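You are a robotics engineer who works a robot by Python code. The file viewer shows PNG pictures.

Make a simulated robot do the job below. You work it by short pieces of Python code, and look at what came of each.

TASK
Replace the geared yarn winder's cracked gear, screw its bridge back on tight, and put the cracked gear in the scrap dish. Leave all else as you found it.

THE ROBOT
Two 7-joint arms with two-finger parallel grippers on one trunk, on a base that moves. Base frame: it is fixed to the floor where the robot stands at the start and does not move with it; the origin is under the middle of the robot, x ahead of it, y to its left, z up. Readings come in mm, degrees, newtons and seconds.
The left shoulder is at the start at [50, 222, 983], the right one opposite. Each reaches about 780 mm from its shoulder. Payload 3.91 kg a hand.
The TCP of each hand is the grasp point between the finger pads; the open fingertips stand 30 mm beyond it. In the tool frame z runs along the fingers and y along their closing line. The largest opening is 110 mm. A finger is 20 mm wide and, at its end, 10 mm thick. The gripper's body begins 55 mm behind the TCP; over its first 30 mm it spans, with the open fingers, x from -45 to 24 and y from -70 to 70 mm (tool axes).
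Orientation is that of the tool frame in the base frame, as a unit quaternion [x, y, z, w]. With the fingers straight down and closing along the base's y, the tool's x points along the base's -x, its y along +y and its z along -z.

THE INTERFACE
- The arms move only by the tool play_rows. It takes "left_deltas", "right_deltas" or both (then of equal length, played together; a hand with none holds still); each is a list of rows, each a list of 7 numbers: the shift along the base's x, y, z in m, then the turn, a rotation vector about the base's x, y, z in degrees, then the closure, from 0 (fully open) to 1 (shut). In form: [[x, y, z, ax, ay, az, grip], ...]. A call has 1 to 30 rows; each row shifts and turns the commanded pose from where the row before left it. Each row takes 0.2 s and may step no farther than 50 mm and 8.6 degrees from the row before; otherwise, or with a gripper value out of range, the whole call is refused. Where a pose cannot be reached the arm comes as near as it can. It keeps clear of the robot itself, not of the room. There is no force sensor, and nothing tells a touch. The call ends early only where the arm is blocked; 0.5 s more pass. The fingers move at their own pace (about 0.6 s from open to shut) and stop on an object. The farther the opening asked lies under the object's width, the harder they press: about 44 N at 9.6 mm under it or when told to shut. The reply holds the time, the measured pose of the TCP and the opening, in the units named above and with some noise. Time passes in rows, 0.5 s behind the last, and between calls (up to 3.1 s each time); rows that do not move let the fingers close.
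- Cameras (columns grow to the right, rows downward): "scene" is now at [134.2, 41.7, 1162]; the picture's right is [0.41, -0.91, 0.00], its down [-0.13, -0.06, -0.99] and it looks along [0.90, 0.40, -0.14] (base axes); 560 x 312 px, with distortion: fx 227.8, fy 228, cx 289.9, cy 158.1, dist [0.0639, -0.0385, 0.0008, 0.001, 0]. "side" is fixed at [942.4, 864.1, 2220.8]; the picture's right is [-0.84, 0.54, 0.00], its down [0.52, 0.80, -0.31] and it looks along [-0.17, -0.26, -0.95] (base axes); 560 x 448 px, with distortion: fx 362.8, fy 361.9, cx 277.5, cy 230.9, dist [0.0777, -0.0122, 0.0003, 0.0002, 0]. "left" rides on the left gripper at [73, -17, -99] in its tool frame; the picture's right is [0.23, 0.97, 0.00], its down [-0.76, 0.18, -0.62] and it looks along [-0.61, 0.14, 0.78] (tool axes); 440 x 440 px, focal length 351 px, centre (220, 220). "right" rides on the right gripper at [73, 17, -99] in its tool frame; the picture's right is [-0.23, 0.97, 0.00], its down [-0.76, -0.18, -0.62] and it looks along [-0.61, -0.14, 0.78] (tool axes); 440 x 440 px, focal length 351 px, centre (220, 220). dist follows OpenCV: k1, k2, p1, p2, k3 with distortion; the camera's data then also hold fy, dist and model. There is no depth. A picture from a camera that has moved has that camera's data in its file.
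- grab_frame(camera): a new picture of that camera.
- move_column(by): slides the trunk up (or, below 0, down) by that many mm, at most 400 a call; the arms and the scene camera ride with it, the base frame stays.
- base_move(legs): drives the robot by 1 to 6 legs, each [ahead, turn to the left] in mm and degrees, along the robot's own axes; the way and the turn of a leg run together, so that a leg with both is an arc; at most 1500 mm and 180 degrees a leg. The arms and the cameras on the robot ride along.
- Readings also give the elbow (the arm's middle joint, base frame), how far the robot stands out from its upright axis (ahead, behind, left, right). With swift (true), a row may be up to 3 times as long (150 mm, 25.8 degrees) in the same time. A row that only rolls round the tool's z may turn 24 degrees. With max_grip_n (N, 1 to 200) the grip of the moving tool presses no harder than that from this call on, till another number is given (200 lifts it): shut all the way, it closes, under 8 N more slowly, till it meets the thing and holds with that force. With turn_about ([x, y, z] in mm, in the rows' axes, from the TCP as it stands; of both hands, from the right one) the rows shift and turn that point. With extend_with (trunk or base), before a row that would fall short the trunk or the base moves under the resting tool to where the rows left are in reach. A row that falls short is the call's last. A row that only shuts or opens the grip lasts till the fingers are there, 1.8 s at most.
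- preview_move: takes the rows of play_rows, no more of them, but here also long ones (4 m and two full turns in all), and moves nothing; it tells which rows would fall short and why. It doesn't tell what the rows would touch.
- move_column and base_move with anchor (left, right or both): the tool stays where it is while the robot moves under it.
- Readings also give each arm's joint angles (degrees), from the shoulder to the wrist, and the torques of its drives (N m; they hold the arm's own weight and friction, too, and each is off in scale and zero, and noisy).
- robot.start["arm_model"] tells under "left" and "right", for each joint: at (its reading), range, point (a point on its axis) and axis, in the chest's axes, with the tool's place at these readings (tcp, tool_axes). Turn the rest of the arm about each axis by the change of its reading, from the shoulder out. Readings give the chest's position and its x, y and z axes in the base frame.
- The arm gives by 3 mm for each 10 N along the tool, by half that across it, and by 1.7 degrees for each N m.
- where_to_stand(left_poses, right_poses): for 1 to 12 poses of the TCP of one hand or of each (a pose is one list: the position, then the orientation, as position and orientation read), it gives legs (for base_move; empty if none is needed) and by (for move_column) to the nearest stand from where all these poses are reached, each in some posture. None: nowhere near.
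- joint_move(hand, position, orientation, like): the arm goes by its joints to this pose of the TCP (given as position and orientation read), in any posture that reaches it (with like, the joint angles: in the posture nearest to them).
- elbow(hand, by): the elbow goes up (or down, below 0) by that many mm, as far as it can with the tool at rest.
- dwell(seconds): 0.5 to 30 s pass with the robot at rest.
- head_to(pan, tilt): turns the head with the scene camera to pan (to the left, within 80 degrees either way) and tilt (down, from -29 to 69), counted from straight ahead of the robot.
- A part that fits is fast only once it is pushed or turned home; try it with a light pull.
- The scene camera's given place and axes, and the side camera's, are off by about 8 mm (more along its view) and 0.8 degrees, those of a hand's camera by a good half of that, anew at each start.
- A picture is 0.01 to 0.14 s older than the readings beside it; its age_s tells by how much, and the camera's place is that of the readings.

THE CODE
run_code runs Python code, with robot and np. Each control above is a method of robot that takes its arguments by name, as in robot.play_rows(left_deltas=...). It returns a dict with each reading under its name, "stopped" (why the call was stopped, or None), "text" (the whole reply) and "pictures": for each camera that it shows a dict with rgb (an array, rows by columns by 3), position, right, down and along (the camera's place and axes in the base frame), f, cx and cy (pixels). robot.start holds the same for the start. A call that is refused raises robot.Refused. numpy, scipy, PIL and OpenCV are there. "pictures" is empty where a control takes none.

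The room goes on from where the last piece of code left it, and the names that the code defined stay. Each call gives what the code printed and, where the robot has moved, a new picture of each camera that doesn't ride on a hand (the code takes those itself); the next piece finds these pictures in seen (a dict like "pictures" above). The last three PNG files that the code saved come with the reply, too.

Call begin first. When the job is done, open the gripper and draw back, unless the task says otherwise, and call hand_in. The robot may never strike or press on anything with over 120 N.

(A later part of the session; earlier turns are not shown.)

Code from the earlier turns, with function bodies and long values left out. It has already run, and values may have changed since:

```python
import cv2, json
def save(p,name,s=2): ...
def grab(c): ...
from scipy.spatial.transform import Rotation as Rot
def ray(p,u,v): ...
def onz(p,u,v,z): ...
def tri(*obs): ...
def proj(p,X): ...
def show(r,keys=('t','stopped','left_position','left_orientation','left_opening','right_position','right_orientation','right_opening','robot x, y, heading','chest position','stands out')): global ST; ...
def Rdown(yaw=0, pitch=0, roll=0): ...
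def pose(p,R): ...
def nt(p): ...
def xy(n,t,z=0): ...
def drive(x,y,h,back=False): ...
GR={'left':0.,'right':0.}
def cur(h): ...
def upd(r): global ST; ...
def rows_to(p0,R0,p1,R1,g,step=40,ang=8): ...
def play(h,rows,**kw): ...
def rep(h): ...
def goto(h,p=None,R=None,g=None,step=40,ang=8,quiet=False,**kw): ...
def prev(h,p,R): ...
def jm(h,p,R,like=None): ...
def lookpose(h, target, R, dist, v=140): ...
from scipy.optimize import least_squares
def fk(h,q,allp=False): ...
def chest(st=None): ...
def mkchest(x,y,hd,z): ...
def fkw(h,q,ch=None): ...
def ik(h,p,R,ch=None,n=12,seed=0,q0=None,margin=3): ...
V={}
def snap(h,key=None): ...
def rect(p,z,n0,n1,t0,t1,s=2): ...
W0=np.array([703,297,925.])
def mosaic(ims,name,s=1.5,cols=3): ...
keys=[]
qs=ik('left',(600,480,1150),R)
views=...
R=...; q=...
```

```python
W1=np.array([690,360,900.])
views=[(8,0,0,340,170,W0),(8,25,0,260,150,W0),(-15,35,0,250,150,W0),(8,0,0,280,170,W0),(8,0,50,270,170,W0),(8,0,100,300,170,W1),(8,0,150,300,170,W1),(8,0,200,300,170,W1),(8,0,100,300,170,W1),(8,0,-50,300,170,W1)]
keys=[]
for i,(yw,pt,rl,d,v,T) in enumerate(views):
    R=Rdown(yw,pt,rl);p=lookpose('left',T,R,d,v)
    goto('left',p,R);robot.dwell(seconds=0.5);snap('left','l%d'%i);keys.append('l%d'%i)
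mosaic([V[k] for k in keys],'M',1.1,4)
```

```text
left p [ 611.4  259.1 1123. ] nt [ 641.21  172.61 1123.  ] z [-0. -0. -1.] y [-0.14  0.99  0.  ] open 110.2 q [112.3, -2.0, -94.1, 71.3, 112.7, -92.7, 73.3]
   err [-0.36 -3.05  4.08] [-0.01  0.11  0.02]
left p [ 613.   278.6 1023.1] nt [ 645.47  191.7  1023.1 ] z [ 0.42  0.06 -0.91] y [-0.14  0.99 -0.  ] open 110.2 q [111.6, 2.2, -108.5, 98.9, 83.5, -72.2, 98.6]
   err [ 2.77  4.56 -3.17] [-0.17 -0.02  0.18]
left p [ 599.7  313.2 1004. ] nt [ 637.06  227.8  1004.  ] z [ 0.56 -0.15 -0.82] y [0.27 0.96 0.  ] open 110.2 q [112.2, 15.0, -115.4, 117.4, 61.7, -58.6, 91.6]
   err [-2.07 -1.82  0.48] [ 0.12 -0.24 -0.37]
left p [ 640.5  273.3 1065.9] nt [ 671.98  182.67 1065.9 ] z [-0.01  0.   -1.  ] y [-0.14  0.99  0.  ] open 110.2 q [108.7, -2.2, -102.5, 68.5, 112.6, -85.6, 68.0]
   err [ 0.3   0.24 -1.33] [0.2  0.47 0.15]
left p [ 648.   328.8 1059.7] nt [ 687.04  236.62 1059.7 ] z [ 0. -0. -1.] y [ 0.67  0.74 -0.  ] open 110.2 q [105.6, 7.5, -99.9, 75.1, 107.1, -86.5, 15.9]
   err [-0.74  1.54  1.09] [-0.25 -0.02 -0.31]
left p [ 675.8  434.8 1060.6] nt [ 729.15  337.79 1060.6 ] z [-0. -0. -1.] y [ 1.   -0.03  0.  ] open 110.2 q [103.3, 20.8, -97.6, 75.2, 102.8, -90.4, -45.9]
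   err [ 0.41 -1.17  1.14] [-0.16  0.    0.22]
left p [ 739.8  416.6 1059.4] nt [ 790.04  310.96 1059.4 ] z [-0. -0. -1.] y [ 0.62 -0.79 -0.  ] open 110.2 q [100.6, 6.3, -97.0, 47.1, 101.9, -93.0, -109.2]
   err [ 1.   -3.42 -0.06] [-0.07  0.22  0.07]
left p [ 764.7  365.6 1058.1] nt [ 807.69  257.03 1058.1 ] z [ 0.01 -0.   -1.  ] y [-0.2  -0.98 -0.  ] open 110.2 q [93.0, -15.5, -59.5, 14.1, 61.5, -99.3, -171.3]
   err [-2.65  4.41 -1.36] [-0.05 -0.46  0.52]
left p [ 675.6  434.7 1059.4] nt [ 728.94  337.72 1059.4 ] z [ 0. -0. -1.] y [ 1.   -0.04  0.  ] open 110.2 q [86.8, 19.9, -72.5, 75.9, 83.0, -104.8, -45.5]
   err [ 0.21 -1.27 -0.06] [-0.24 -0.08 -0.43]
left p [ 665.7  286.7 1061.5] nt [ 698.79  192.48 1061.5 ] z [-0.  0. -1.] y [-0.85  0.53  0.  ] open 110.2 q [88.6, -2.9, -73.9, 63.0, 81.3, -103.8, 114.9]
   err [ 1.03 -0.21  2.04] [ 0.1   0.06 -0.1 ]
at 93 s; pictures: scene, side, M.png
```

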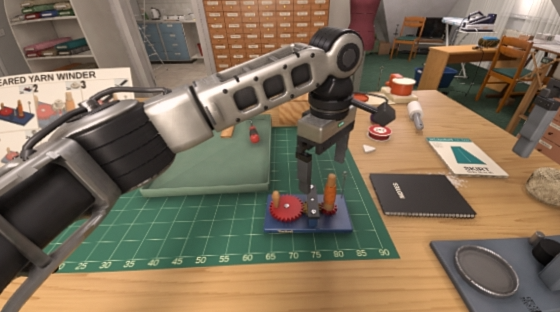

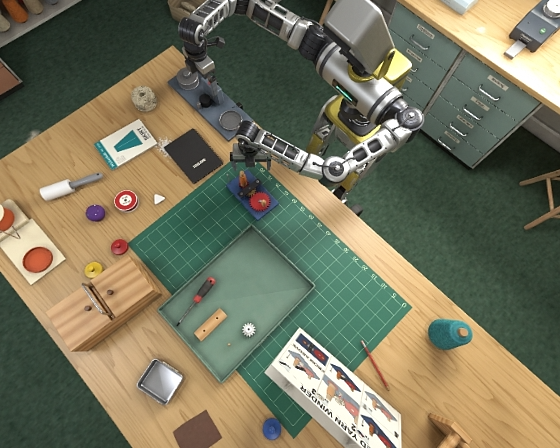

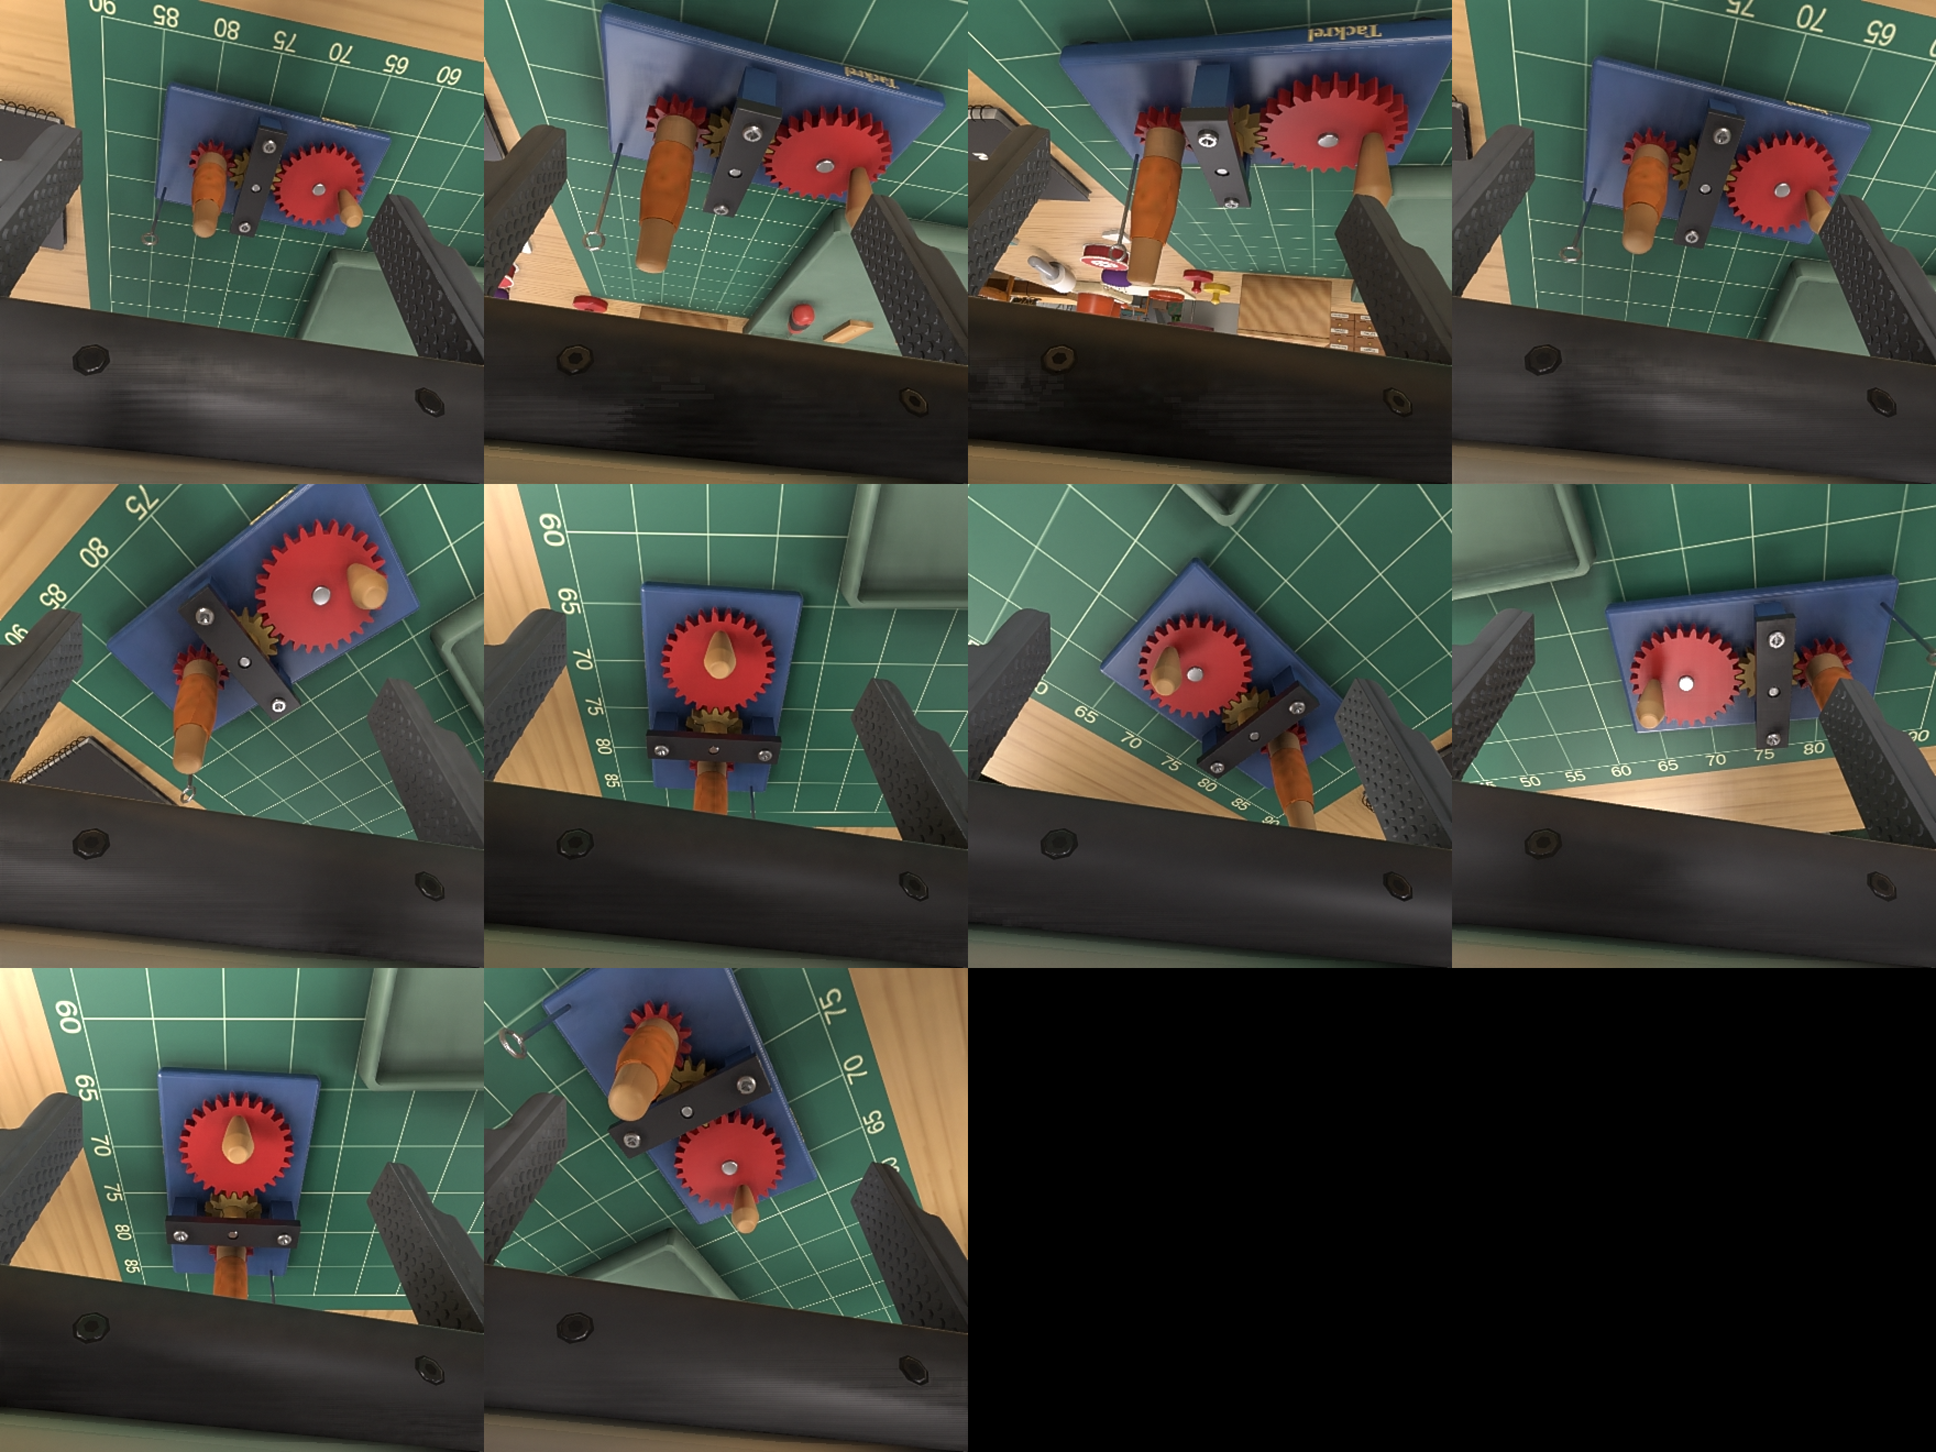

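```python
import pickle
from scipy.ndimage import map_coordinates
HE={'left':np.zeros(6),'right':np.zeros(6)}   # correction in camera axes: shift mm, rotvec deg
FOC={'left':350.8,'right':350.8}
def cam(p,he=None,ex=None,f=None):
    h=p['hand'];he=HE[h] if he is None else he
    A=np.stack([p['right'],p['down'],p['along']],1);u,_,vt=np.linalg.svd(A);A=u@vt
    o=np.array(p['position'])+A@he[:3];A=A@cv2.Rodrigues(np.radians(he[3:]))[0]
    if ex is None: ex=p.get('ex')
    if ex is not None: o=o+A@ex[:3];A=A@cv2.Rodrigues(np.radians(ex[3:]))[0]
    return dict(rgb=p['rgb'],position=o,right=A[:,0],down=A[:,1],along=A[:,2],f=f or FOC[h],cx=p['cx']-0.5,cy=p['cy']-0.5)
o=xy(652,52,880);MAT=np.array([o[0],o[1],880,10.6,45.8,47.2])
def matpt(ij,M):
    a=np.radians(M[3]);ea=np.array([np.cos(a),np.sin(a),0]);eb=np.array([-np.sin(a),np.cos(a),0])
    return M[:3]+ij[...,0:1]*M[4]*ea+ij[...,1:2]*M[5]*eb
fr=np.array([.2,.35,.5,.65,.8])
G=[(i,j+f,0,.1) for i in range(0,8) for j in range(0,11) for f in fr]+[(i+f,j,.1,0) for i in range(0,7) for j in range(0,12) for f in fr]
G=np.array(G)
def measure(c,M,rad,maxd=430):
    X=matpt(G[:,:2],M);dep=(X-c['position'])@c['along']
    uv=proj(c,X);uv2=proj(c,matpt(G[:,:2]+G[:,2:],M));t=uv2-uv;t/=np.linalg.norm(t,axis=1)[:,None];n=np.stack([-t[:,1],t[:,0]],1)
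    ok=(dep>50)&(np.linalg.norm(X-c['position'],axis=1)<maxd)&(uv>rad+5).all(1)&(uv<434-rad).all(1)
    im=c['rgb'].astype(np.float32);s=np.arange(-rad-4,rad+4.01,.25);out=[]
    for k in np.where(ok)[0]:
        P=uv[k]+s[:,None,None]*n[k]+np.array([-2,-1,0,1,2])[None,:,None]*t[k]
        pr=np.stack([map_coordinates(im[...,ch],[P[...,1],P[...,0]],order=1).mean(1) for ch in range(3)],1)
        g=pr[:,0]+pr[:,1];i=16+np.argmax(g[16:-16]-0.5*(g[4:-28]+g[28:-4]))
        a,b=pr[i-14],pr[i+14]
        if not all(x[1]>1.18*x[0] and x[1]>1.05*x[2] and x[1]>35 for x in(a,b)): continue
        bg=np.linspace(g[i-14],g[i+14],29);w=g[i-14:i+15]-bg
        if w.max()<45 or abs(g[i-14]-g[i+14])>25: continue
        w=np.clip(w-0.3*w.max(),0,None);sc=(w*s[i-14:i+15]).sum()/w.sum()
        out.append(np.r_[G[k],uv[k]+sc*n[k]])
    return np.array(out).reshape(-1,6)
def lres(c,M,m):
    a=proj(c,matpt(m[:,:2],M));b=proj(c,matpt(m[:,:2]+m[:,2:4],M));t=b-a;t/=np.linalg.norm(t,axis=1)[:,None]
    d=m[:,4:]-a;return t[:,0]*d[:,1]-t[:,1]*d[:,0]
K=[k for k in V if 'hand' in V[k]]
for rad in(12,8,4,2):
    ms={k:measure(cam(V[k]),MAT,rad) for k in K}
    def f(x):
        he={'left':x[6:12],'right':x[12:18]}
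        return np.concatenate([lres(cam(V[k],he[V[k]['hand']]),x[:6],ms[k]) for k in K])
    s=least_squares(f,np.r_[MAT,HE['left'],HE['right']],loss='soft_l1',f_scale=0.5)
    MAT=s.x[:6];HE['left']=s.x[6:12];HE['right']=s.x[12:18]
    print(rad,len(s.fun),np.median(abs(s.fun)),MAT,HE)
for k in K: r=lres(cam(V[k]),MAT,ms[k]);print(k,len(r),np.median(abs(r)).round(2),end=' | ')
```

```text
12 1695 0.4234980297861337 [626.24 150.41 880.52  11.12  46.25  47.22] {'left': array([ 0.35, -0.74,  1.26, -0.08,  0.34, -0.25]), 'right': array([-3.45,  4.26,  3.5 ,  0.19,  0.36, -0.65])}
8 3341 0.5400818691329234 [626.49 150.26 879.51  11.28  46.32  47.32] {'left': array([ 0.06, -2.16,  3.  , -0.22,  0.51, -0.37]), 'right': array([-3.02,  3.35,  3.56,  0.14,  0.32, -0.78])}
4 3407 0.5403501173999835 [626.51 150.28 879.39  11.28  46.31  47.32] {'left': array([ 0.04, -1.96,  3.1 , -0.17,  0.52, -0.36]), 'right': array([-2.92,  3.44,  3.68,  0.17,  0.3 , -0.78])}
2 3440 0.5352294258140615 [626.47 150.18 879.19  11.28  46.33  47.34] {'left': array([-0.  , -2.07,  3.01, -0.18,  0.53, -0.36]), 'right': array([-2.91,  3.41,  3.68,  0.18,  0.3 , -0.79])}
a 220 0.6 | r0 200 0.15 | r1 167 0.41 | r2 145 0.5 | r3 128 0.27 | r4 135 0.84 | r5 167 0.49 | s0 140 0.52 | s1 137 0.7 | s2 78 1.99 | s3 136 0.62 | s4 140 1.05 | l0 124 0.57 | l1 128 1.8 | l2 80 0.73 | l3 221 0.74 | l4 189 1.12 | l5 180 0.47 | l6 196 0.43 | l7 167 0.41 | l8 172 0.78 | l9 190 0.33 |
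at 93 s; pictures: none, as the robot has not moved
```

```python
def fitview(p,M,m=None,f=None,sp=1.0,sr=0.25,ex0=None):
    def g(x): return np.r_[lres(cam(p,ex=x,f=f),M,m)/0.2,x[:3]/sp,x[3:]/sr]
    s=least_squares(g,np.zeros(6) if ex0 is None else ex0,loss='soft_l1');return s.x,s.fun[:-6]*0.2,s.cost
for f in(345,348,350.8,353,356):
    print(f,[round(sum(fitview(V[k],MAT,ms[k],f,100,100)[2] for k in K if V[k]['hand']==h)) for h in('left','right')])
for k in K:
    x,r,_=fitview(V[k],MAT,ms[k],None,3,1);c=cam(V[k]);A=np.stack([c['right'],c['down'],c['along']],1)
    c2=cam(V[k],ex=x);uv=proj(c2,W0);o,d=ray(c,*uv);e=(W0-o)-d*((W0-o)@d)
    print(k,'dpos',A@x[:3],'drot',A@x[3:],'res',np.median(abs(r)).round(2),'err at winder',e)
```

```text
345 [1007, 949]
348 [725, 696]
350.8 [623, 636]
353 [674, 721]
356 [902, 972]
a dpos [-1.02 -2.11  0.13] drot [ 0.2  -0.19  0.06] res 0.09 err at winder [-0.07 -1.21  0.02]
r0 dpos [-0.26 -0.84 -0.94] drot [ 0.11 -0.15  0.07] res 0.12 err at winder [ 0.05 -0.4  -0.12]
r1 dpos [-2.08 -1.04 -1.08] drot [ 0.05 -0.23  0.22] res 0.13 err at winder [-1.03 -0.27 -0.28]
r2 dpos [-0.42  0.18  0.24] drot [-0.01 -0.16  0.11] res 0.11 err at winder [ 0.42 -0.03  0.  ]
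r3 dpos [-0.64  0.42  0.61] drot [-0.04 -0.11  0.06] res 0.09 err at winder [-0.29  0.03  0.11]
r4 dpos [-1.46  0.44  0.  ] drot [ 0.09 -0.12  0.07] res 0.13 err at winder [-0.63  0.62  0.38]
r5 dpos [-0.83  0.04 -0.16] drot [ 0.1  -0.08  0.  ] res 0.15 err at winder [-0.43  0.29  0.26]
s0 dpos [-1.12 -0.13 -0.19] drot [-0.03  0.06 -0.05] res 0.09 err at winder [-1.22 -0.43 -0.7 ]
s1 dpos [ 0.52 -1.88 -0.72] drot [ 0.42 -0.08  0.22] res 0.08 err at winder [0.09 0.04 0.11]
s2 dpos [-0.55 -1.34 -0.8 ] drot [0.53 0.13 0.34] res 0.09 err at winder [-0.68  0.83 -0.82]
s3 dpos [-0.56 -1.05 -0.35] drot [ 0.3  -0.07  0.16] res 0.07 err at winder [-0.2   0.67 -0.17]
s4 dpos [-1.07  1.16 -1.48] drot [-0.16  0.03  0.12] res 0.13 err at winder [-1.37  0.64 -0.3 ]
l0 dpos [ 3.52 -0.58  1.72] drot [0.07 0.46 0.08] res 0.09 err at winder [1.02 0.03 0.57]
l1 dpos [ 0.22 -2.34 -0.25] drot [0.35 0.39 0.29] res 0.09 err at winder [-0.96 -0.39 -1.35]
l2 dpos [ 0.86 -3.68  0.44] drot [0.49 0.14 0.21] res 0.13 err at winder [-0.18 -1.78  0.12]
l3 dpos [ 1.54 -2.56  0.68] drot [0.13 0.19 0.16] res 0.14 err at winder [ 0.76 -1.6   0.08]
l4 dpos [ 0.43 -3.97  0.28] drot [0.25 0.04 0.18] res 0.1 err at winder [ 0.05 -2.37  0.72]
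l5 dpos [-0.68 -0.51  0.63] drot [ 0.23 -0.07  0.09] res 0.15 err at winder [-0.02  0.33 -0.31]
l6 dpos [-1.95 -0.41  0.41] drot [ 0.05 -0.33  0.22] res 0.17 err at winder [ 0.21 -0.26  0.13]
l7 dpos [-1.9   0.16  1.14] drot [-0.07 -0.37  0.12] res 0.1 err at winder [-0.29 -0.41  0.3 ]
l8 dpos [-0.42 -1.09  1.05] drot [ 0.38 -0.13  0.15] res 0.15 err at winder [ 0.66  0.48 -0.32]
l9 dpos [0.41 0.29 1.5 ] drot [-0.15 -0.    0.05] res 0.12 err at winder [0.65 0.11 0.21]
at 93 s; pictures: none, as the robot has not moved
```

```python
def refine(p,rads=(8,3),sp=3,sr=1,ex0=None,verbose=False):
    x=np.zeros(6) if ex0 is None else ex0
    for rad in rads:
        m=measure(cam(p,ex=x),MAT,rad)
        if len(m)<15: print('few grid points',len(m));return None
        x,r,_=fitview(p,MAT,m,None,sp,sr,x)
    p['ex']=x;p['nres']=(len(m),round(float(np.median(abs(r))),2))
    if verbose: print('refined',x,p['nres'])
    return x
for k in K: refine(V[k])
def px(k,U,Vv,s=1,ou=0,ov=0): return (cam(V[k]),(U-ou+.5)/s-.5,(Vv-ov+.5)/s-.5)
def T(name,*o):
    X,e=tri(*o);print(name,X,'nt',nt(X),e);return X
sA=T('screwA',px('r0',403,191,1.5),px('r2',1552,260,1.5,1320),px('r4',991,1000,1.5,660,660),px('s2',776,355,3),px('a',546,113,2.5))
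sB=T('screwB',px('r0',319,320,1.5),px('r2',1722,227,1.5,1320),px('r4',953,861,1.5,660,660),px('s2',699,527,3),px('a',609,409,2.5))
pin=T('pin',px('r0',358,258,1.5),px('r2',1636,240,1.5,1320),px('r4',974,933,1.5,660,660),px('s2',729,441,3),px('a',580,271,2.5))
axl=T('axle',px('r0',453,283,1.5),px('r2',1604,93,1.5,1320),px('r4',865,932,1.5,660,660),px('s2',986,327,3),px('a',796,196,2.5))
spool=T('spooltop',px('s2',576,812,3),px('a',405,440,2.5),px('s4',892,948,1.5,660,660))
crank=T('crank',px('a',938,226,2.5),px('r1',1127,82,1.5,660),px('r2',1577,52,1.5,1320),px('r0',506,345,1.5))
eye=T('eye',px('a',327,541,2.5),px('s2',380,733,3),px('r4',1160,866,1.5,660,660))
T('bridgeCorner1',px('s2',718,301,3),px('a',488,72,2.5))
T('bridgeCorner2',px('s2',861,293,3),px('a',588,45,2.5))
T('basecorner',px('s2',210,115,3),px('a',238,103,2.5))
```

```text
screwA [654.13 300.25 934.8 ] nt [689.19 207.49 934.8 ] [0.07 0.19 0.28 0.16 0.24]
screwB [734.12 311.89 934.77] nt [770.02 208.03 934.77] [0.57 0.27 0.35 0.09 0.28]
pin [694.17 306.22 931.29] nt [729.67 207.91 931.29] [0.11 0.27 0.14 0.08 0.35]
axle [685.42 366.6  910.  ] nt [729.3  268.92 910.  ] [0.44 0.14 0.27 0.45 0.39]
spooltop [ 699.97  266.95 1001.81] nt [ 730.02  168.21 1001.81] [0.35 0.34 0.58]
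crank [681.85 390.29 950.69] nt [729.02 292.87 950.69] [0.61 0.62 0.11 0.19]
eye [745.31 234.19 975.72] nt [770.42 129.53 975.72] [0.06 0.38 0.33]
bridgeCorner1 [645.23 287.3  930.77] nt [678.59 195.89 930.77] [0.16 0.16]
bridgeCorner2 [641.68 310.6  930.81] nt [678.28 219.45 930.81] [0.14 0.14]
basecorner [653.45 215.02 896.24] nt [676.8  123.17 896.24] [0.27 0.27]
at 93 s; pictures: none, as the robot has not moved
```

```python
goto('left',(640,400,1150),Rdown(8,0,0))
for i in range(3):
    r=play('left',[[0,0,0,0,0,0,0]]);print(cur('left')[0])
for i in range(4):
    r=play('left',[[0.0005,0,0,0,0,0,0]]);print(cur('left')[0])
for i in range(4):
    r=play('left',[[0,0,-0.0005,0,0,0,0]]);print(cur('left')[0])
for i in range(4):
    r=play('left',[[0,0.0005,0,0,0,0,0]]);print(cur('left')[0])
for i in range(4):
    r=play('left',[[0,-0.0005,0,0,0,0,0]]);print(cur('left')[0])
print(r['text'])
```

```text
left p [ 639.4  398.9 1149.1] nt [ 688.16  307.23 1149.1 ] z [ 0.   -0.01 -1.  ] y [-0.14  0.99 -0.01] open 110.2 q [106.1, 18.7, -84.2, 78.8, 103.3, -103.1, 63.0]
   err [-0.6 -1.1 -0.9] [-0.34 -0.14  0.15]
[ 639.3  398.5 1149. ]
[ 639.3  398.4 1148.9]
[ 639.2  398.4 1148.9]
[ 639.9  400.4 1148.8]
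[ 640.4  401.  1146.9]
[ 641.5  400.3 1147.8]
[ 641.4  400.3 1147.8]
[ 641.3  400.2 1147.8]
[ 642.   400.4 1147.3]
[ 641.4  398.7 1147.8]
[ 640.8  398.4 1145.7]
[ 640.4  399.8 1144.8]
[ 641.3  401.3 1145.2]
[ 641.3  401.4 1146.7]
[ 641.4  402.3 1146.1]
[ 641.4  402.4 1145.9]
[ 641.1  401.  1146. ]
[ 641.   400.3 1145.9]
[ 642.   398.9 1145.1]
t: 103.5
left_position: [642.0, 398.9, 1145.1]
left_orientation: [-0.071, 0.998, 0.002, 0.0]
left_opening: 110.2
left_joint angles: [105.6, 18.2, -84.4, 78.3, 102.6, -103.1, 62.7]
left_joint torques: [19.66, -0.02, 5.23, -1.55, -0.11, 0.03, 0.01]
left_elbow: [462.5, 615.7, 1268.3]
right_position: [648.1, -50.5, 1151.6]
right_orientation: [-0.068, 0.998, -0.001, 0.0]
right_opening: 110.1
right_joint angles: [120.7, 67.2, -100.4, 92.1, -77.5, 107.6, -154.5]
right_joint torques: [13.81, -3.63, 5.28, -1.02, 0.09, 0.06, 0.08]
right_elbow: [410.2, -184.7, 1250.7]
left joints allow a turn about the tool's z of: [230.0, -110.0]
trunk travel left (down, up): [-429.0, 53.0]
robot x, y, heading: [176.3, 281.3, 7.6]
stands out: [521.0, 293.0, 360.0, 550.0]
chest position: [177.8, 278.5, 1185.8]
chest axes: [[0.991, 0.1342, 0.0], [-0.1342, 0.991, 0.0], [0.0, 0.0, 1.0]]
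head pan, tilt: [0.0, 35.0]
at 104 s; pictures: scene, side
```

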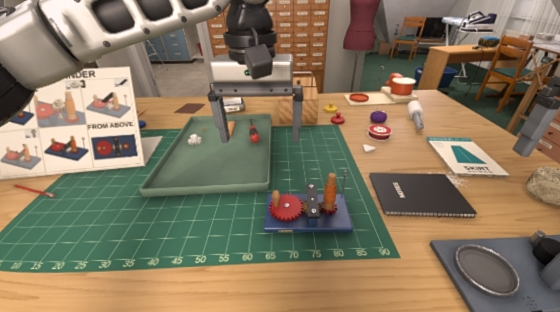

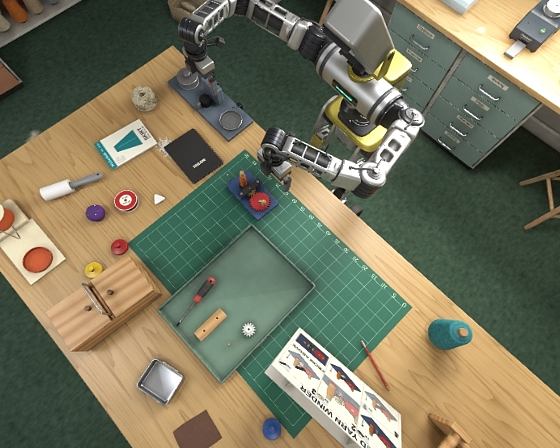

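```python
CMD={h:cur(h) for h in('left','right')}
def sync(*hs):
    for h in hs or('left','right'): CMD[h]=cur(h)
def play(h,rows,**kw):
    r=None
    for i in range(0,len(rows),30):
        ch=rows[i:i+30]
        r=upd(robot.play_rows(**{h+'_deltas':ch},**kw))
        p,R=CMD[h];ta=kw.get('turn_about')
        assert ta is None
        for w in ch: p=p+np.array(w[:3])*1000;R=Rot.from_rotvec(w[3:6],degrees=True)*R
        CMD[h]=(p,R);GR[h]=ch[-1][6]
        if r.get('stopped'): print(r['text'][:400]);sync(h);break
    return r
def goto(h,p=None,R=None,g=None,step=40,ang=8,quiet=False,hold=0,**kw):
    p0,R0=CMD[h]
    p=p0 if p is None else np.array(p,float);R=R0 if R is None else R;g=GR[h] if g is None else g
    r=play(h,rows_to(p0,R0,p,R,g,step,ang)+[[0,0,0,0,0,0,float(g)]]*hold,**kw)
    p1,R1=cur(h)
    if not quiet: rep(h);print('   err',p1-p,(R1*R.inv()).as_rotvec(degrees=True))
    return r
def jm(h,p,R,like=None):
    kw={} if like is None else dict(like=[float(x) for x in like])
    r=upd(robot.joint_move(hand=h,position=[float(x) for x in p],orientation=[float(x) for x in R.as_quat()],**kw));rep(h);CMD[h]=(np.array(p,float),R);return r
def body(a,l,z):
    X,Y,H=ST['robot x, y, heading'];c,s=np.cos(np.radians(H)),np.sin(np.radians(H))
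    return np.array([X+c*a-s*l,Y+s*a+c*l,z])
def hd(): return ST['robot x, y, heading'][2]
goto('left',body(400,180,1200),Rdown(hd()))
goto('right',body(400,-180,1200),Rdown(hd(),0,30))
p=xy(232,530);drive(p[0],p[1],70);sync()
robot.head_to(pan=-60,tilt=30)
print(nt(ST['robot x, y, heading'][:2]))
```

```text
left p [ 548.7  511.3 1198.1] nt [ 613.77  431.03 1198.1 ] z [ 0.   -0.01 -1.  ] y [-0.13  0.99 -0.01] open 110.2 q [120.3, 43.8, -90.3, 100.7, 116.3, -105.3, 60.3]
   err [-0.28 -1.32 -1.9 ] [-0.46 -0.03 -0.15]
right p [ 597.8  155.9 1202.2] nt [ 613.55   72.26 1202.2 ] z [ 0.   -0.01 -1.  ] y [ 0.38  0.93 -0.01] open 110.1 q [125.9, 42.4, -97.3, 100.1, -61.2, 102.4, -91.0]
   err [1.21 0.12 2.2 ] [-0.38 -0.16  0.14]
{'t': 120.7, 'stopped': None, 'left_position': [156.5, 996.7, 1198.8], 'left_orientation': [-0.552, 0.834, -0.004, 0.001], 'left_opening': 110.2, 'right_position': [491.1, 858.9, 1202.0], 'right_orientation': [-0.319, 0.948, 0.001, 0.001], 'right_opening': 110.1, 'robot x, y, heading': [170.0, 559.5, 67.3], 'chest position': [170.8, 559.3, 1187.9], 'stands out': [449.0, 293.0, 475.0, 473.0]}
[245.29 530.82]
at 122 s; pictures: scene, side
```

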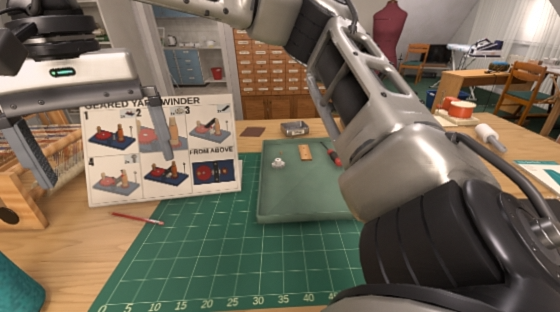

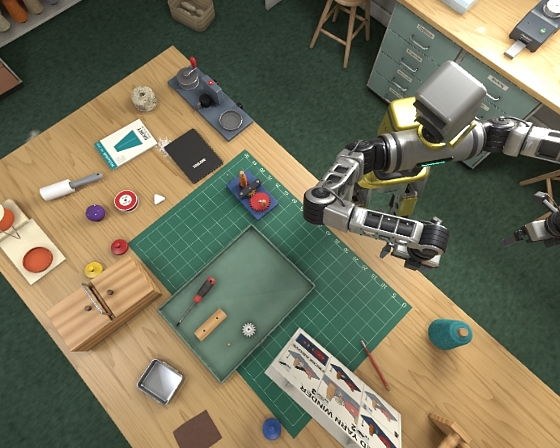

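```python
upd(robot.move_column(by=-90));sync();rep('right')
for name,p,R in[('gear',xy(1070,603,920),Rdown(18,30)),('gear20',xy(1073,603,920),Rdown(18,22)),('sd',xy(1085,380,915),Rdown(22,40)),('look',xy(1000,480,1030),Rdown(8,20)),('mat',xy(700,480,920),Rdown(18,30)),('matsd',xy(650,400,915),Rdown(22,40))]:
    print(name,[(q.round(),nt(fkw('right',q)[2][3]).round()) for q in ik('right',p,R)][:4])
```

```text
right p [ 491.7  858.3 1112.1] nt [ 605.    782.57 1112.1 ] z [ 0.    0.01 -1.  ] y [-0.6  0.8  0. ] open 110.1 q [125.6, 42.7, -96.9, 100.0, -61.2, 102.3, -91.1]
gear [(array([ 48.,  64., -21.,  59.,  45., -79.,  29.]), array([ 748.,  423., 1020.])), (array([ 70.,  20.,  64.,  59., -46., -78., -20.]), array([ 699.,  622., 1015.])), (array([ 59.,  28.,  45.,  59., -23., -86.,  -9.]), array([709., 576., 977.])), (array([ 49.,  39.,  25.,  59.,   0., -89.,   5.]), array([723., 518., 965.]))]
gear20 [(array([ 78.,  26.,  67.,  45., -56., -80., -17.]), array([ 718.,  605., 1051.])), (array([ 59.,  58., -20.,  45.,  40., -85.,  19.]), array([ 753.,  462., 1031.])), (array([ 66.,  33.,  43.,  45., -27., -88.,  -7.]), array([ 727.,  569., 1014.])), (array([ 58.,  45.,  13.,  45.,   8., -91.,   7.]), array([ 741.,  511., 1005.]))]
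sd [(array([ 21.,  51.,  59.,  64.,  19., -81., -21.]), array([708., 398., 941.])), (array([ 63.,  40.,  81.,  64., -27., -79., -53.]), array([ 739.,  518., 1003.])), (array([ 55.,  42.,  77.,  64., -19., -81., -48.]), array([734., 502., 982.])), (array([ 43.,  44.,  69.,  64.,  -4., -83., -38.]), array([724., 467., 956.]))]
look [(array([  5., 120., -25.,  76., 112., -65.,  38.]), array([ 690.,  332., 1242.])), (array([ 95.,  20.,  73.,  76., -79., -90., -36.]), array([ 703.,  633., 1129.])), (array([  24.,  102.,  -17.,   76.,  -94.,   85., -139.]), array([ 710.,  306., 1157.])), (array([  45.,   95.,  -28.,   76., -104.,   93., -140.]), array([ 719.,  310., 1122.]))]
mat []
matsd []
at 124 s; pictures: scene, side
```

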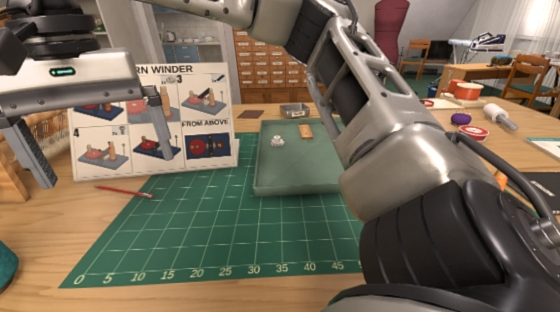

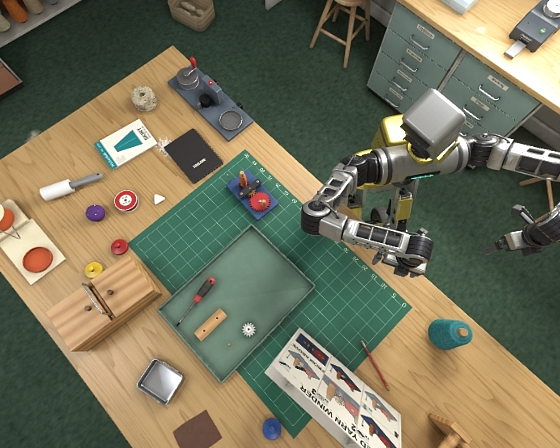

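```python
def track(h,poses,q=None,ch=None,verbose=True):
    q=np.array(ST[h+'_joint angles']) if q is None else q
    for p,R in poses:
        s=ik(h,p,R,q0=q,ch=ch)
        if not s: print('no ik',nt(p));return
        q=s[0]
        if verbose: print(nt(p).round(),q.round(),'elbow',nt(fkw(h,q,ch)[2][3]).round())
    return q
P=[(xy(750,680,1150),Rdown(8,0,60)),(xy(850,580,1130),Rdown(8,10,120)),(xy(1000,520,1080),Rdown(8,20,180)),(xy(1090,500,1040),Rdown(8,35,180)),(xy(1073,603,920),Rdown(18,22,180)),(xy(1085,380,915),Rdown(22,40,180))]
track('right',P)
```

```text
[ 750.  680. 1150.] [ 148.   60. -120.   92.  -63.  111.  -32.] elbow [ 725.  414. 1230.]
no ik [ 850.  580. 1130.]
at 124 s; pictures: none, as the robot has not moved
```

```python
for p,R in P[2:]:
    print(nt(p))
    for q in ik('right',p,R,n=24): print('   ',q.round(),nt(fkw('right',q)[2][3]).round())
```

```text
[1000.  520. 1080.]
    [114.  14.  84.  70.  78.  80. -28.] [ 674.  635. 1214.]
    [ -4. 111.   6.  70. -84.  84.  42.] [ 714.  342. 1206.]
    [106.  16.  75.  70.  89.  88. -29.] [ 685.  641. 1179.]
    [ -8. 131. -20.  70. -52.  65.  34.] [ 682.  383. 1285.]
    [  -4.  119.   -5.   70.  107.  -77. -139.] [ 702.  351. 1238.]
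    [ -15.  102.   31.   70.   82.  -94. -138.] [ 728.  342. 1163.]
    [-14. 140. -30.  70. -35.  58.  26.] [ 669.  418. 1309.]
    [108.  15.  78.  70. -95. -85. 151.] [ 681.  640. 1191.]
    [101.  17.  69.  70. -84. -93. 151.] [ 693.  640. 1157.]
    [ -32.   99.   55.   70.   75.  -99. -139.] [ 734.  347. 1144.]
    [  86.   81.  -50.   70.   61. -108. -143.] [ 745.  365. 1106.]
    [ 162.   35.  144.   70.  157.  -55. -160.] [ 663.  443. 1318.]
[1090.  500. 1040.]
    [103.  25.  84.  59.  95.  65. -29.] [ 715.  606. 1161.]
    [-19. 108.  11.  59. -92.  63.  38.] [ 730.  358. 1181.]
    [-27. 133. -30.  59. -33.  39.  22.] [ 708.  437. 1265.]
    [ -22.  104.   21.   59.   82.  -66. -142.] [ 733.  355. 1166.]
    [  61.   77.  -25.   59. -134.   86.   28.] [ 748.  378. 1077.]
    [ -27.  102.   30.   59.   78.  -69. -143.] [ 735.  354. 1155.]
    [ -17.  114.   -2.   59.  100.  -56. -143.] [ 724.  370. 1209.]
    [ 89.  28.  66.  59. -62. -78. 156.] [ 727.  598. 1101.]
    [  57.   75.  -18.   59.   43.  -87. -154.] [ 749.  384. 1069.]
    [  54.   71.   -8.   59.   35.  -90. -157.] [ 750.  397. 1055.]
    [-37. 142. -45.  59.   3.  36.   3.] [ 703.  488. 1272.]
    [  53.   66.    2.   59.   26.  -92. -161.] [ 752.  415. 1042.]
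    [ 71.  39.  43.  59. -29. -92. 169.] [ 742.  545. 1040.]
    [ 149.   43.  144.   59.  160.  -37. -165.] [ 706.  456. 1271.]
[1073.  603.  920.]
    [ 91.  24.  92.  45.  95.  68. -21.] [ 716.  617. 1101.]
    [  73.   66.  -58.   45. -116.   77.   26.] [ 758.  440. 1069.]
    [  65.   63.  -40.   45. -126.   81.   24.] [ 756.  447. 1051.]
    [  63.   61.  -32.   45.   48.  -82. -158.] [ 755.  452. 1043.]
    [ 82.  25.  75.  45. -65. -76. 161.] [ 717.  612. 1066.]
    [-59. 123.  17.  45. -53.  52.  23.] [ 752.  467. 1168.]
    [ 77.  26.  66.  45. -54. -81. 164.] [ 719.  604. 1048.]
    [ 70.  30.  52.  45. -37. -86. 169.] [ 723.  584. 1025.]
    [ -60.  122.   21.   45.  124.  -53. -156.] [ 753.  463. 1164.]
    [ -58.  128.    4.   45.  142.  -49. -161.] [ 748.  483. 1179.]
[1085.  380.  915.]
    [ 23. 107. -60.  64. -60.  27.   2.] [ 703.  297. 1165.]
    [ -2. 112. -52.  64. -25.  20. -17.] [ 712.  330. 1196.]
    [-10. 115. -52.  64.  -9.  18. -29.] [ 716.  345. 1204.]
    [ 99.  42. 103.  64. 115.  59. -74.] [ 751.  530. 1126.]
    [114.  45. 112.  64.  99.  48. -78.] [ 748.  504. 1171.]
    [ 50.  43.  73.  64. -12. -83. 137.] [730. 488. 969.]
    [ 38.  46.  67.  64.   0. -84. 145.] [721. 455. 950.]
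    [ -31.  122.  -54.   64. -135.  -23.  116.] [ 729.  399. 1217.]
    [150.  58. 126.  64.  44.  22. -63.] [ 729.  398. 1217.]
    [ 11.  55.  55.  64.  30. -78. 166.] [701. 365. 948.]
    [  2. 111. -53.  64. 146. -21. 168.] [ 710.  322. 1190.]
at 124 s; pictures: none, as the robot has not moved
```

```python
pA,RA=xy(800,650,1230),Rdown(8,15,30)
qA=track('right',[(xy(700,720,1180),Rdown(30,5,30)),(pA,RA)])
pB,RB=xy(930,450,1200),Rdown(8,30,180)
qB=ik('right',pB,RB,q0=np.array([114,14,84,70,78,80,-28.]));print(qB)
qB=qB[0]
for s in np.linspace(0,1,9):
    p,Rm,Pj=fkw('right',qA*(1-s)+qB*s);print(nt(p).round(),nt(Pj[3]).round(),nt(Pj[5]).round())
```

```text
[ 700.  720. 1180.] [ 145.   52. -112.   93.  -61.  110.  -74.] elbow [ 715.  450. 1257.]
[ 800.  650. 1230.] [ 164.   52. -134.   82.  -70.  112.  -76.] elbow [ 691.  401. 1280.]
[array([123.28,   8.27,  66.27,  85.17,  78.31,  86.65, -43.9 ])]
[ 800.  650. 1230.] [ 691.  401. 1280.] [ 751.  650. 1414.]
[ 655.  709. 1304.] [ 681.  428. 1298.] [ 648.  647. 1483.]
[ 499.  682. 1364.] [ 671.  455. 1311.] [ 559.  609. 1528.]
[ 392.  573. 1403.] [ 662.  483. 1318.] [ 505.  544. 1553.]
[ 380.  422. 1421.] [ 656.  510. 1319.] [ 501.  468. 1560.]
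[ 474.  295. 1413.] [ 651.  539. 1315.] [ 549.  405. 1548.]
[ 640.  249. 1373.] [ 648.  570. 1304.] [ 637.  374. 1516.]
[ 813.  307. 1300.] [ 644.  602. 1287.] [ 742.  389. 1456.]
[ 930.  450. 1200.] [ 637.  635. 1265.] [ 835.  450. 1365.]
at 124 s; pictures: none, as the robot has not moved
```

```python
goto('right',xy(700,720,1180),Rdown(30,5,30));goto('right',pA,RA)
try: jm('right',pB,RB,like=qB)
except robot.Refused as e: print('refused',e)
```

```text
right p [ 595.2  808.6 1179.2] nt [ 700.69  719.12 1179.2 ] z [ 0.07  0.05 -1.  ] y [-0.    1.    0.05] open 110.1 q [142.6, 52.5, -108.6, 92.8, -62.1, 111.1, -73.0]
   err [ 0.8  -0.78 -0.8 ] [0.14 0.2  0.01]
right p [ 702.2  755.3 1227.7] nt [ 799.35  651.62 1227.7 ] z [ 0.25  0.04 -0.97] y [0.36 0.92 0.13] open 110.1 q [159.5, 54.6, -126.7, 82.3, -72.8, 115.3, -74.7]
   err [-0.87  1.51 -2.3 ] [ 0.12  0.26 -0.08]
refused it found no way there; nothing moved
at 127 s; pictures: scene, side
```

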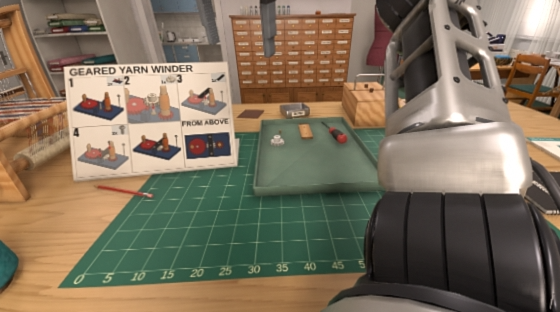

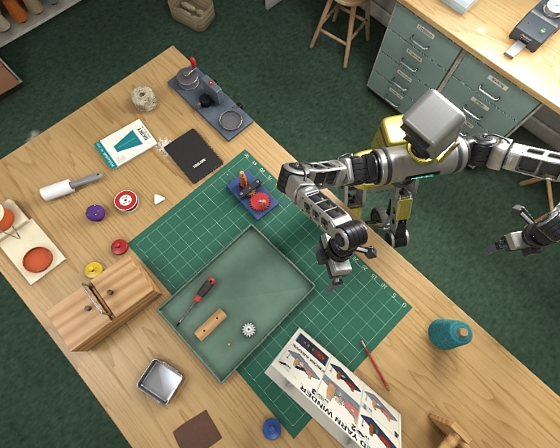

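```python
pB,RB=xy(950,520,1180),Rdown(8,25,180)
qB=ik('right',pB,RB,q0=np.array([-4,111,6,70,-84,84,42.]));print(qB)
qB=qB[0];qA=np.array(ST['right_joint angles'])
for s in np.linspace(0,1,7):
    p,Rm,Pj=fkw('right',qA*(1-s)+qB*s);print(nt(p).round(),nt(Pj[3]).round(),nt(Pj[5]).round())
```

```text
[array([  6.52, 114.27,  14.08,  76.74, -88.99,  98.06,  46.47])]
[ 798.  651. 1229.] [ 702.  406. 1267.] [ 750.  651. 1413.]
[ 819.  680. 1151.] [ 741.  420. 1196.] [ 813.  659. 1340.]
[ 853.  658. 1085.] [ 751.  395. 1133.] [ 873.  618. 1270.]
[ 891.  595. 1046.] [ 739.  349. 1103.] [ 912.  544. 1228.]
[ 924.  520. 1054.] [ 717.  307. 1119.] [ 920.  475. 1238.]
[ 945.  481. 1109.] [ 700.  294. 1168.] [ 902.  459. 1293.]
[ 950.  520. 1180.] [ 696.  327. 1226.] [ 870.  520. 1352.]
at 127 s; pictures: none, as the robot has not moved
```

```python
pA,RA=xy(930,560,1220),Rdown(8,40,60)
prev('right',pA,RA)
qA=track('right',[(pA,RA)])
pB,RB=xy(980,480,1200),Rdown(8,40,180)
qB=ik('right',pB,RB,q0=np.array([-4,111,6,70,-84,84,42.]));print(qB);qB=qB[0]
if qA is not None:
  for s in np.linspace(0,1,7):
    p,Rm,Pj=fkw('right',qA*(1-s)+qB*s);print(nt(p).round(),nt(Pj[3]).round(),nt(Pj[5]).round())
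```

```text
every row is in reach
[ 930.  560. 1220.] [ 164.   74. -126.   88. -113.  108.  -66.] elbow [ 724.  348. 1188.]
[array([  24.78,  112.43,   -0.58,   82.35, -101.08,   89.2 ,   43.84])]
[ 930.  560. 1220.] [ 724.  348. 1188.] [ 808.  560. 1366.]
[ 944.  576. 1157.] [ 736.  352. 1147.] [ 844.  558. 1318.]
[ 958.  555. 1107.] [ 732.  335. 1116.] [ 875.  529. 1276.]
[ 970.  511. 1084.] [ 718.  308. 1107.] [ 892.  485. 1255.]
[ 979.  465. 1097.] [ 701.  283. 1124.] [ 892.  447. 1265.]
[ 983.  447. 1143.] [ 687.  275. 1162.] [ 879.  441. 1302.]
[ 980.  480. 1200.] [ 684.  294. 1209.] [ 858.  480. 1346.]
at 127 s; pictures: scene, side
```

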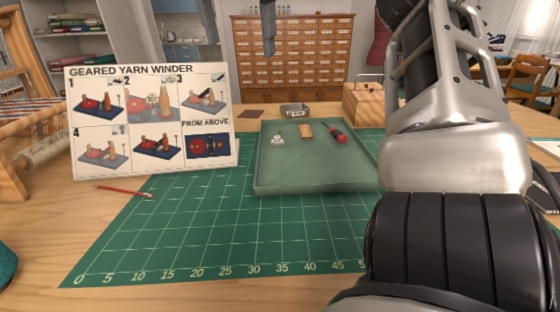

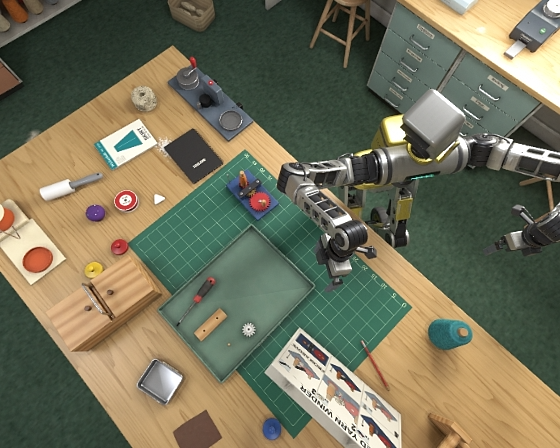

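```python
goto('right',pA,RA)
try:
    jm('right',pB,RB,like=qB)
    prev('right',xy(1090,500,1040),Rdown(8,35,180))
except robot.Refused as e: print('refused',e)
```

```text
right p [ 843.6  681.8 1220. ] nt [ 929.3   559.38 1220.  ] z [ 0.63  0.09 -0.77] y [0.59 0.59 0.55] open 110.1 q [155.6, 75.5, -114.4, 88.3, -115.4, 110.8, -67.7]
   err [-0.6  -0.71  0.  ] [-0.01  0.19  0.18]
refused it found no way there; nothing moved
at 129 s; pictures: scene, side
```

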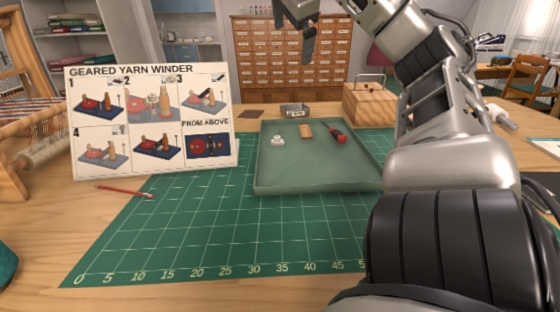

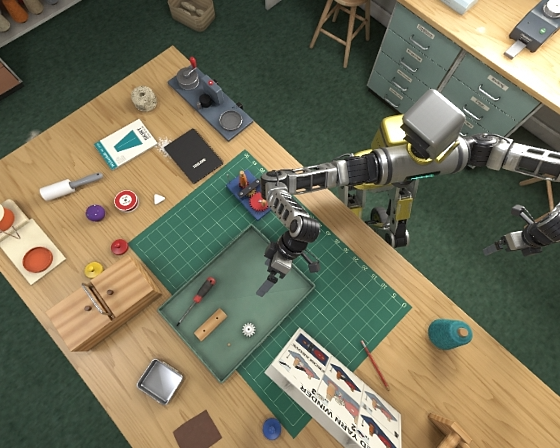

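```python
def prevpath(h,poses):
    p0,R0=CMD[h];rows=[]
    for p,R in poses: rows+=rows_to(p0,R0,p,R,GR[h],150,25);p0,R0=np.array(p),R
    r=robot.preview_move(**{h+'_deltas':rows});print(len(rows),r['text'])
PL=[(xy(1000,540,1150),Rdown(8,35,120)),(xy(1060,540,1050),Rdown(8,30,180))]
prevpath('right',PL)
prevpath('right',PL+[(xy(1073,603,920),Rdown(18,24,180))])
prevpath('right',PL+[(xy(1085,380,915),Rdown(22,40,180))])
track('right',PL+[(xy(1073,603,920),Rdown(18,24,180))])
```

```text
6 every row is in reach
7 every row is in reach
8 every row is in reach
[1000.  540. 1150.] [ 151.   79. -120.   77. -115.   98.  -15.] elbow [ 733.  350. 1156.]
[1060.  540. 1050.] [ 137.   77. -127.   62. -106.   80.   41.] elbow [ 741.  369. 1150.]
[1073.  603.  920.] [ 110.   67. -128.   49.  -83.   60.   31.] elbow [ 757.  433. 1132.]
at 129 s; pictures: scene, side
```

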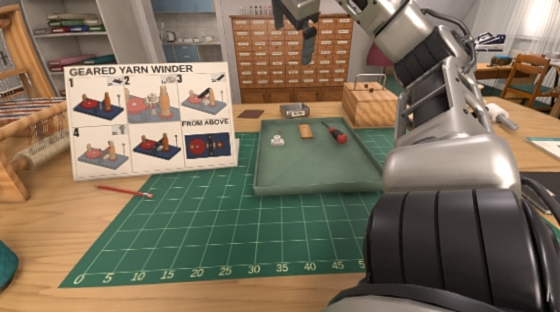

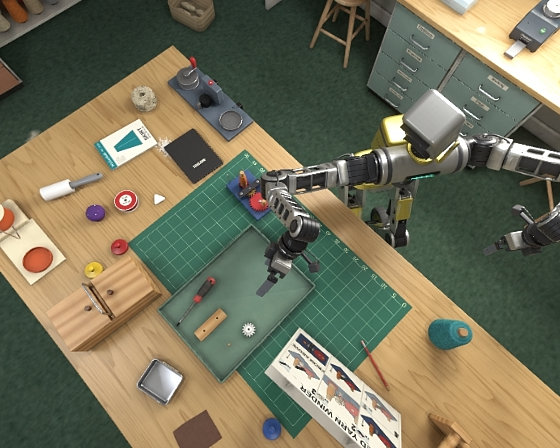

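```python
for p,R in PL: goto('right',p,R)
snap('right','t0')
goto('right',xy(1100,440,1030),Rdown(8,40,180));snap('right','t1')
goto('right',xy(1075,600,990),Rdown(18,26,180));snap('right','t2')
mosaic([V[k] for k in('t0','t1','t2')],'M',1.5)
```

```text
right p [ 914.8  673.  1150.2] nt [ 998.62  540.88 1150.2 ] z [ 0.57  0.08 -0.82] y [ 0.77 -0.4   0.49] open 110.1 q [144.2, 79.9, -111.9, 77.0, -116.7, 99.6, -15.4]
   err [-1.49  0.68  0.2 ] [ 0.35  0.23 -0.27]
right p [ 975.6  678.6 1048.5] nt [1059.61  538.07 1048.5 ] z [ 0.5   0.07 -0.86] y [ 0.14 -0.99  0.  ] open 110.1 q [132.7, 78.1, -119.9, 62.6, -108.2, 81.6, 40.7]
   err [-0.12 -1.97 -1.5 ] [-0.09 -0.22 -0.07]
right p [1031.   585.8 1030. ] nt [1101.73  438.54 1030.  ] z [ 0.64  0.09 -0.76] y [ 0.14 -0.99 -0.  ] open 110.1 q [134.6, 91.2, -115.7, 62.3, -119.3, 70.9, 29.6]
   err [ 1.92 -1.21  0.  ] [ 0.06 -0.35 -0.05]
right p [978.8 742.5 988.7] nt [1071.56  600.92  988.7 ] z [ 0.42  0.13 -0.9 ] y [ 0.31 -0.95  0.01] open 110.1 q [117.3, 69.1, -120.6, 52.1, -93.4, 69.4, 32.0]
   err [-3.53  0.44 -1.3 ] [-0.21 -0.36  0.  ]
at 135 s; pictures: scene, side, M.png
```

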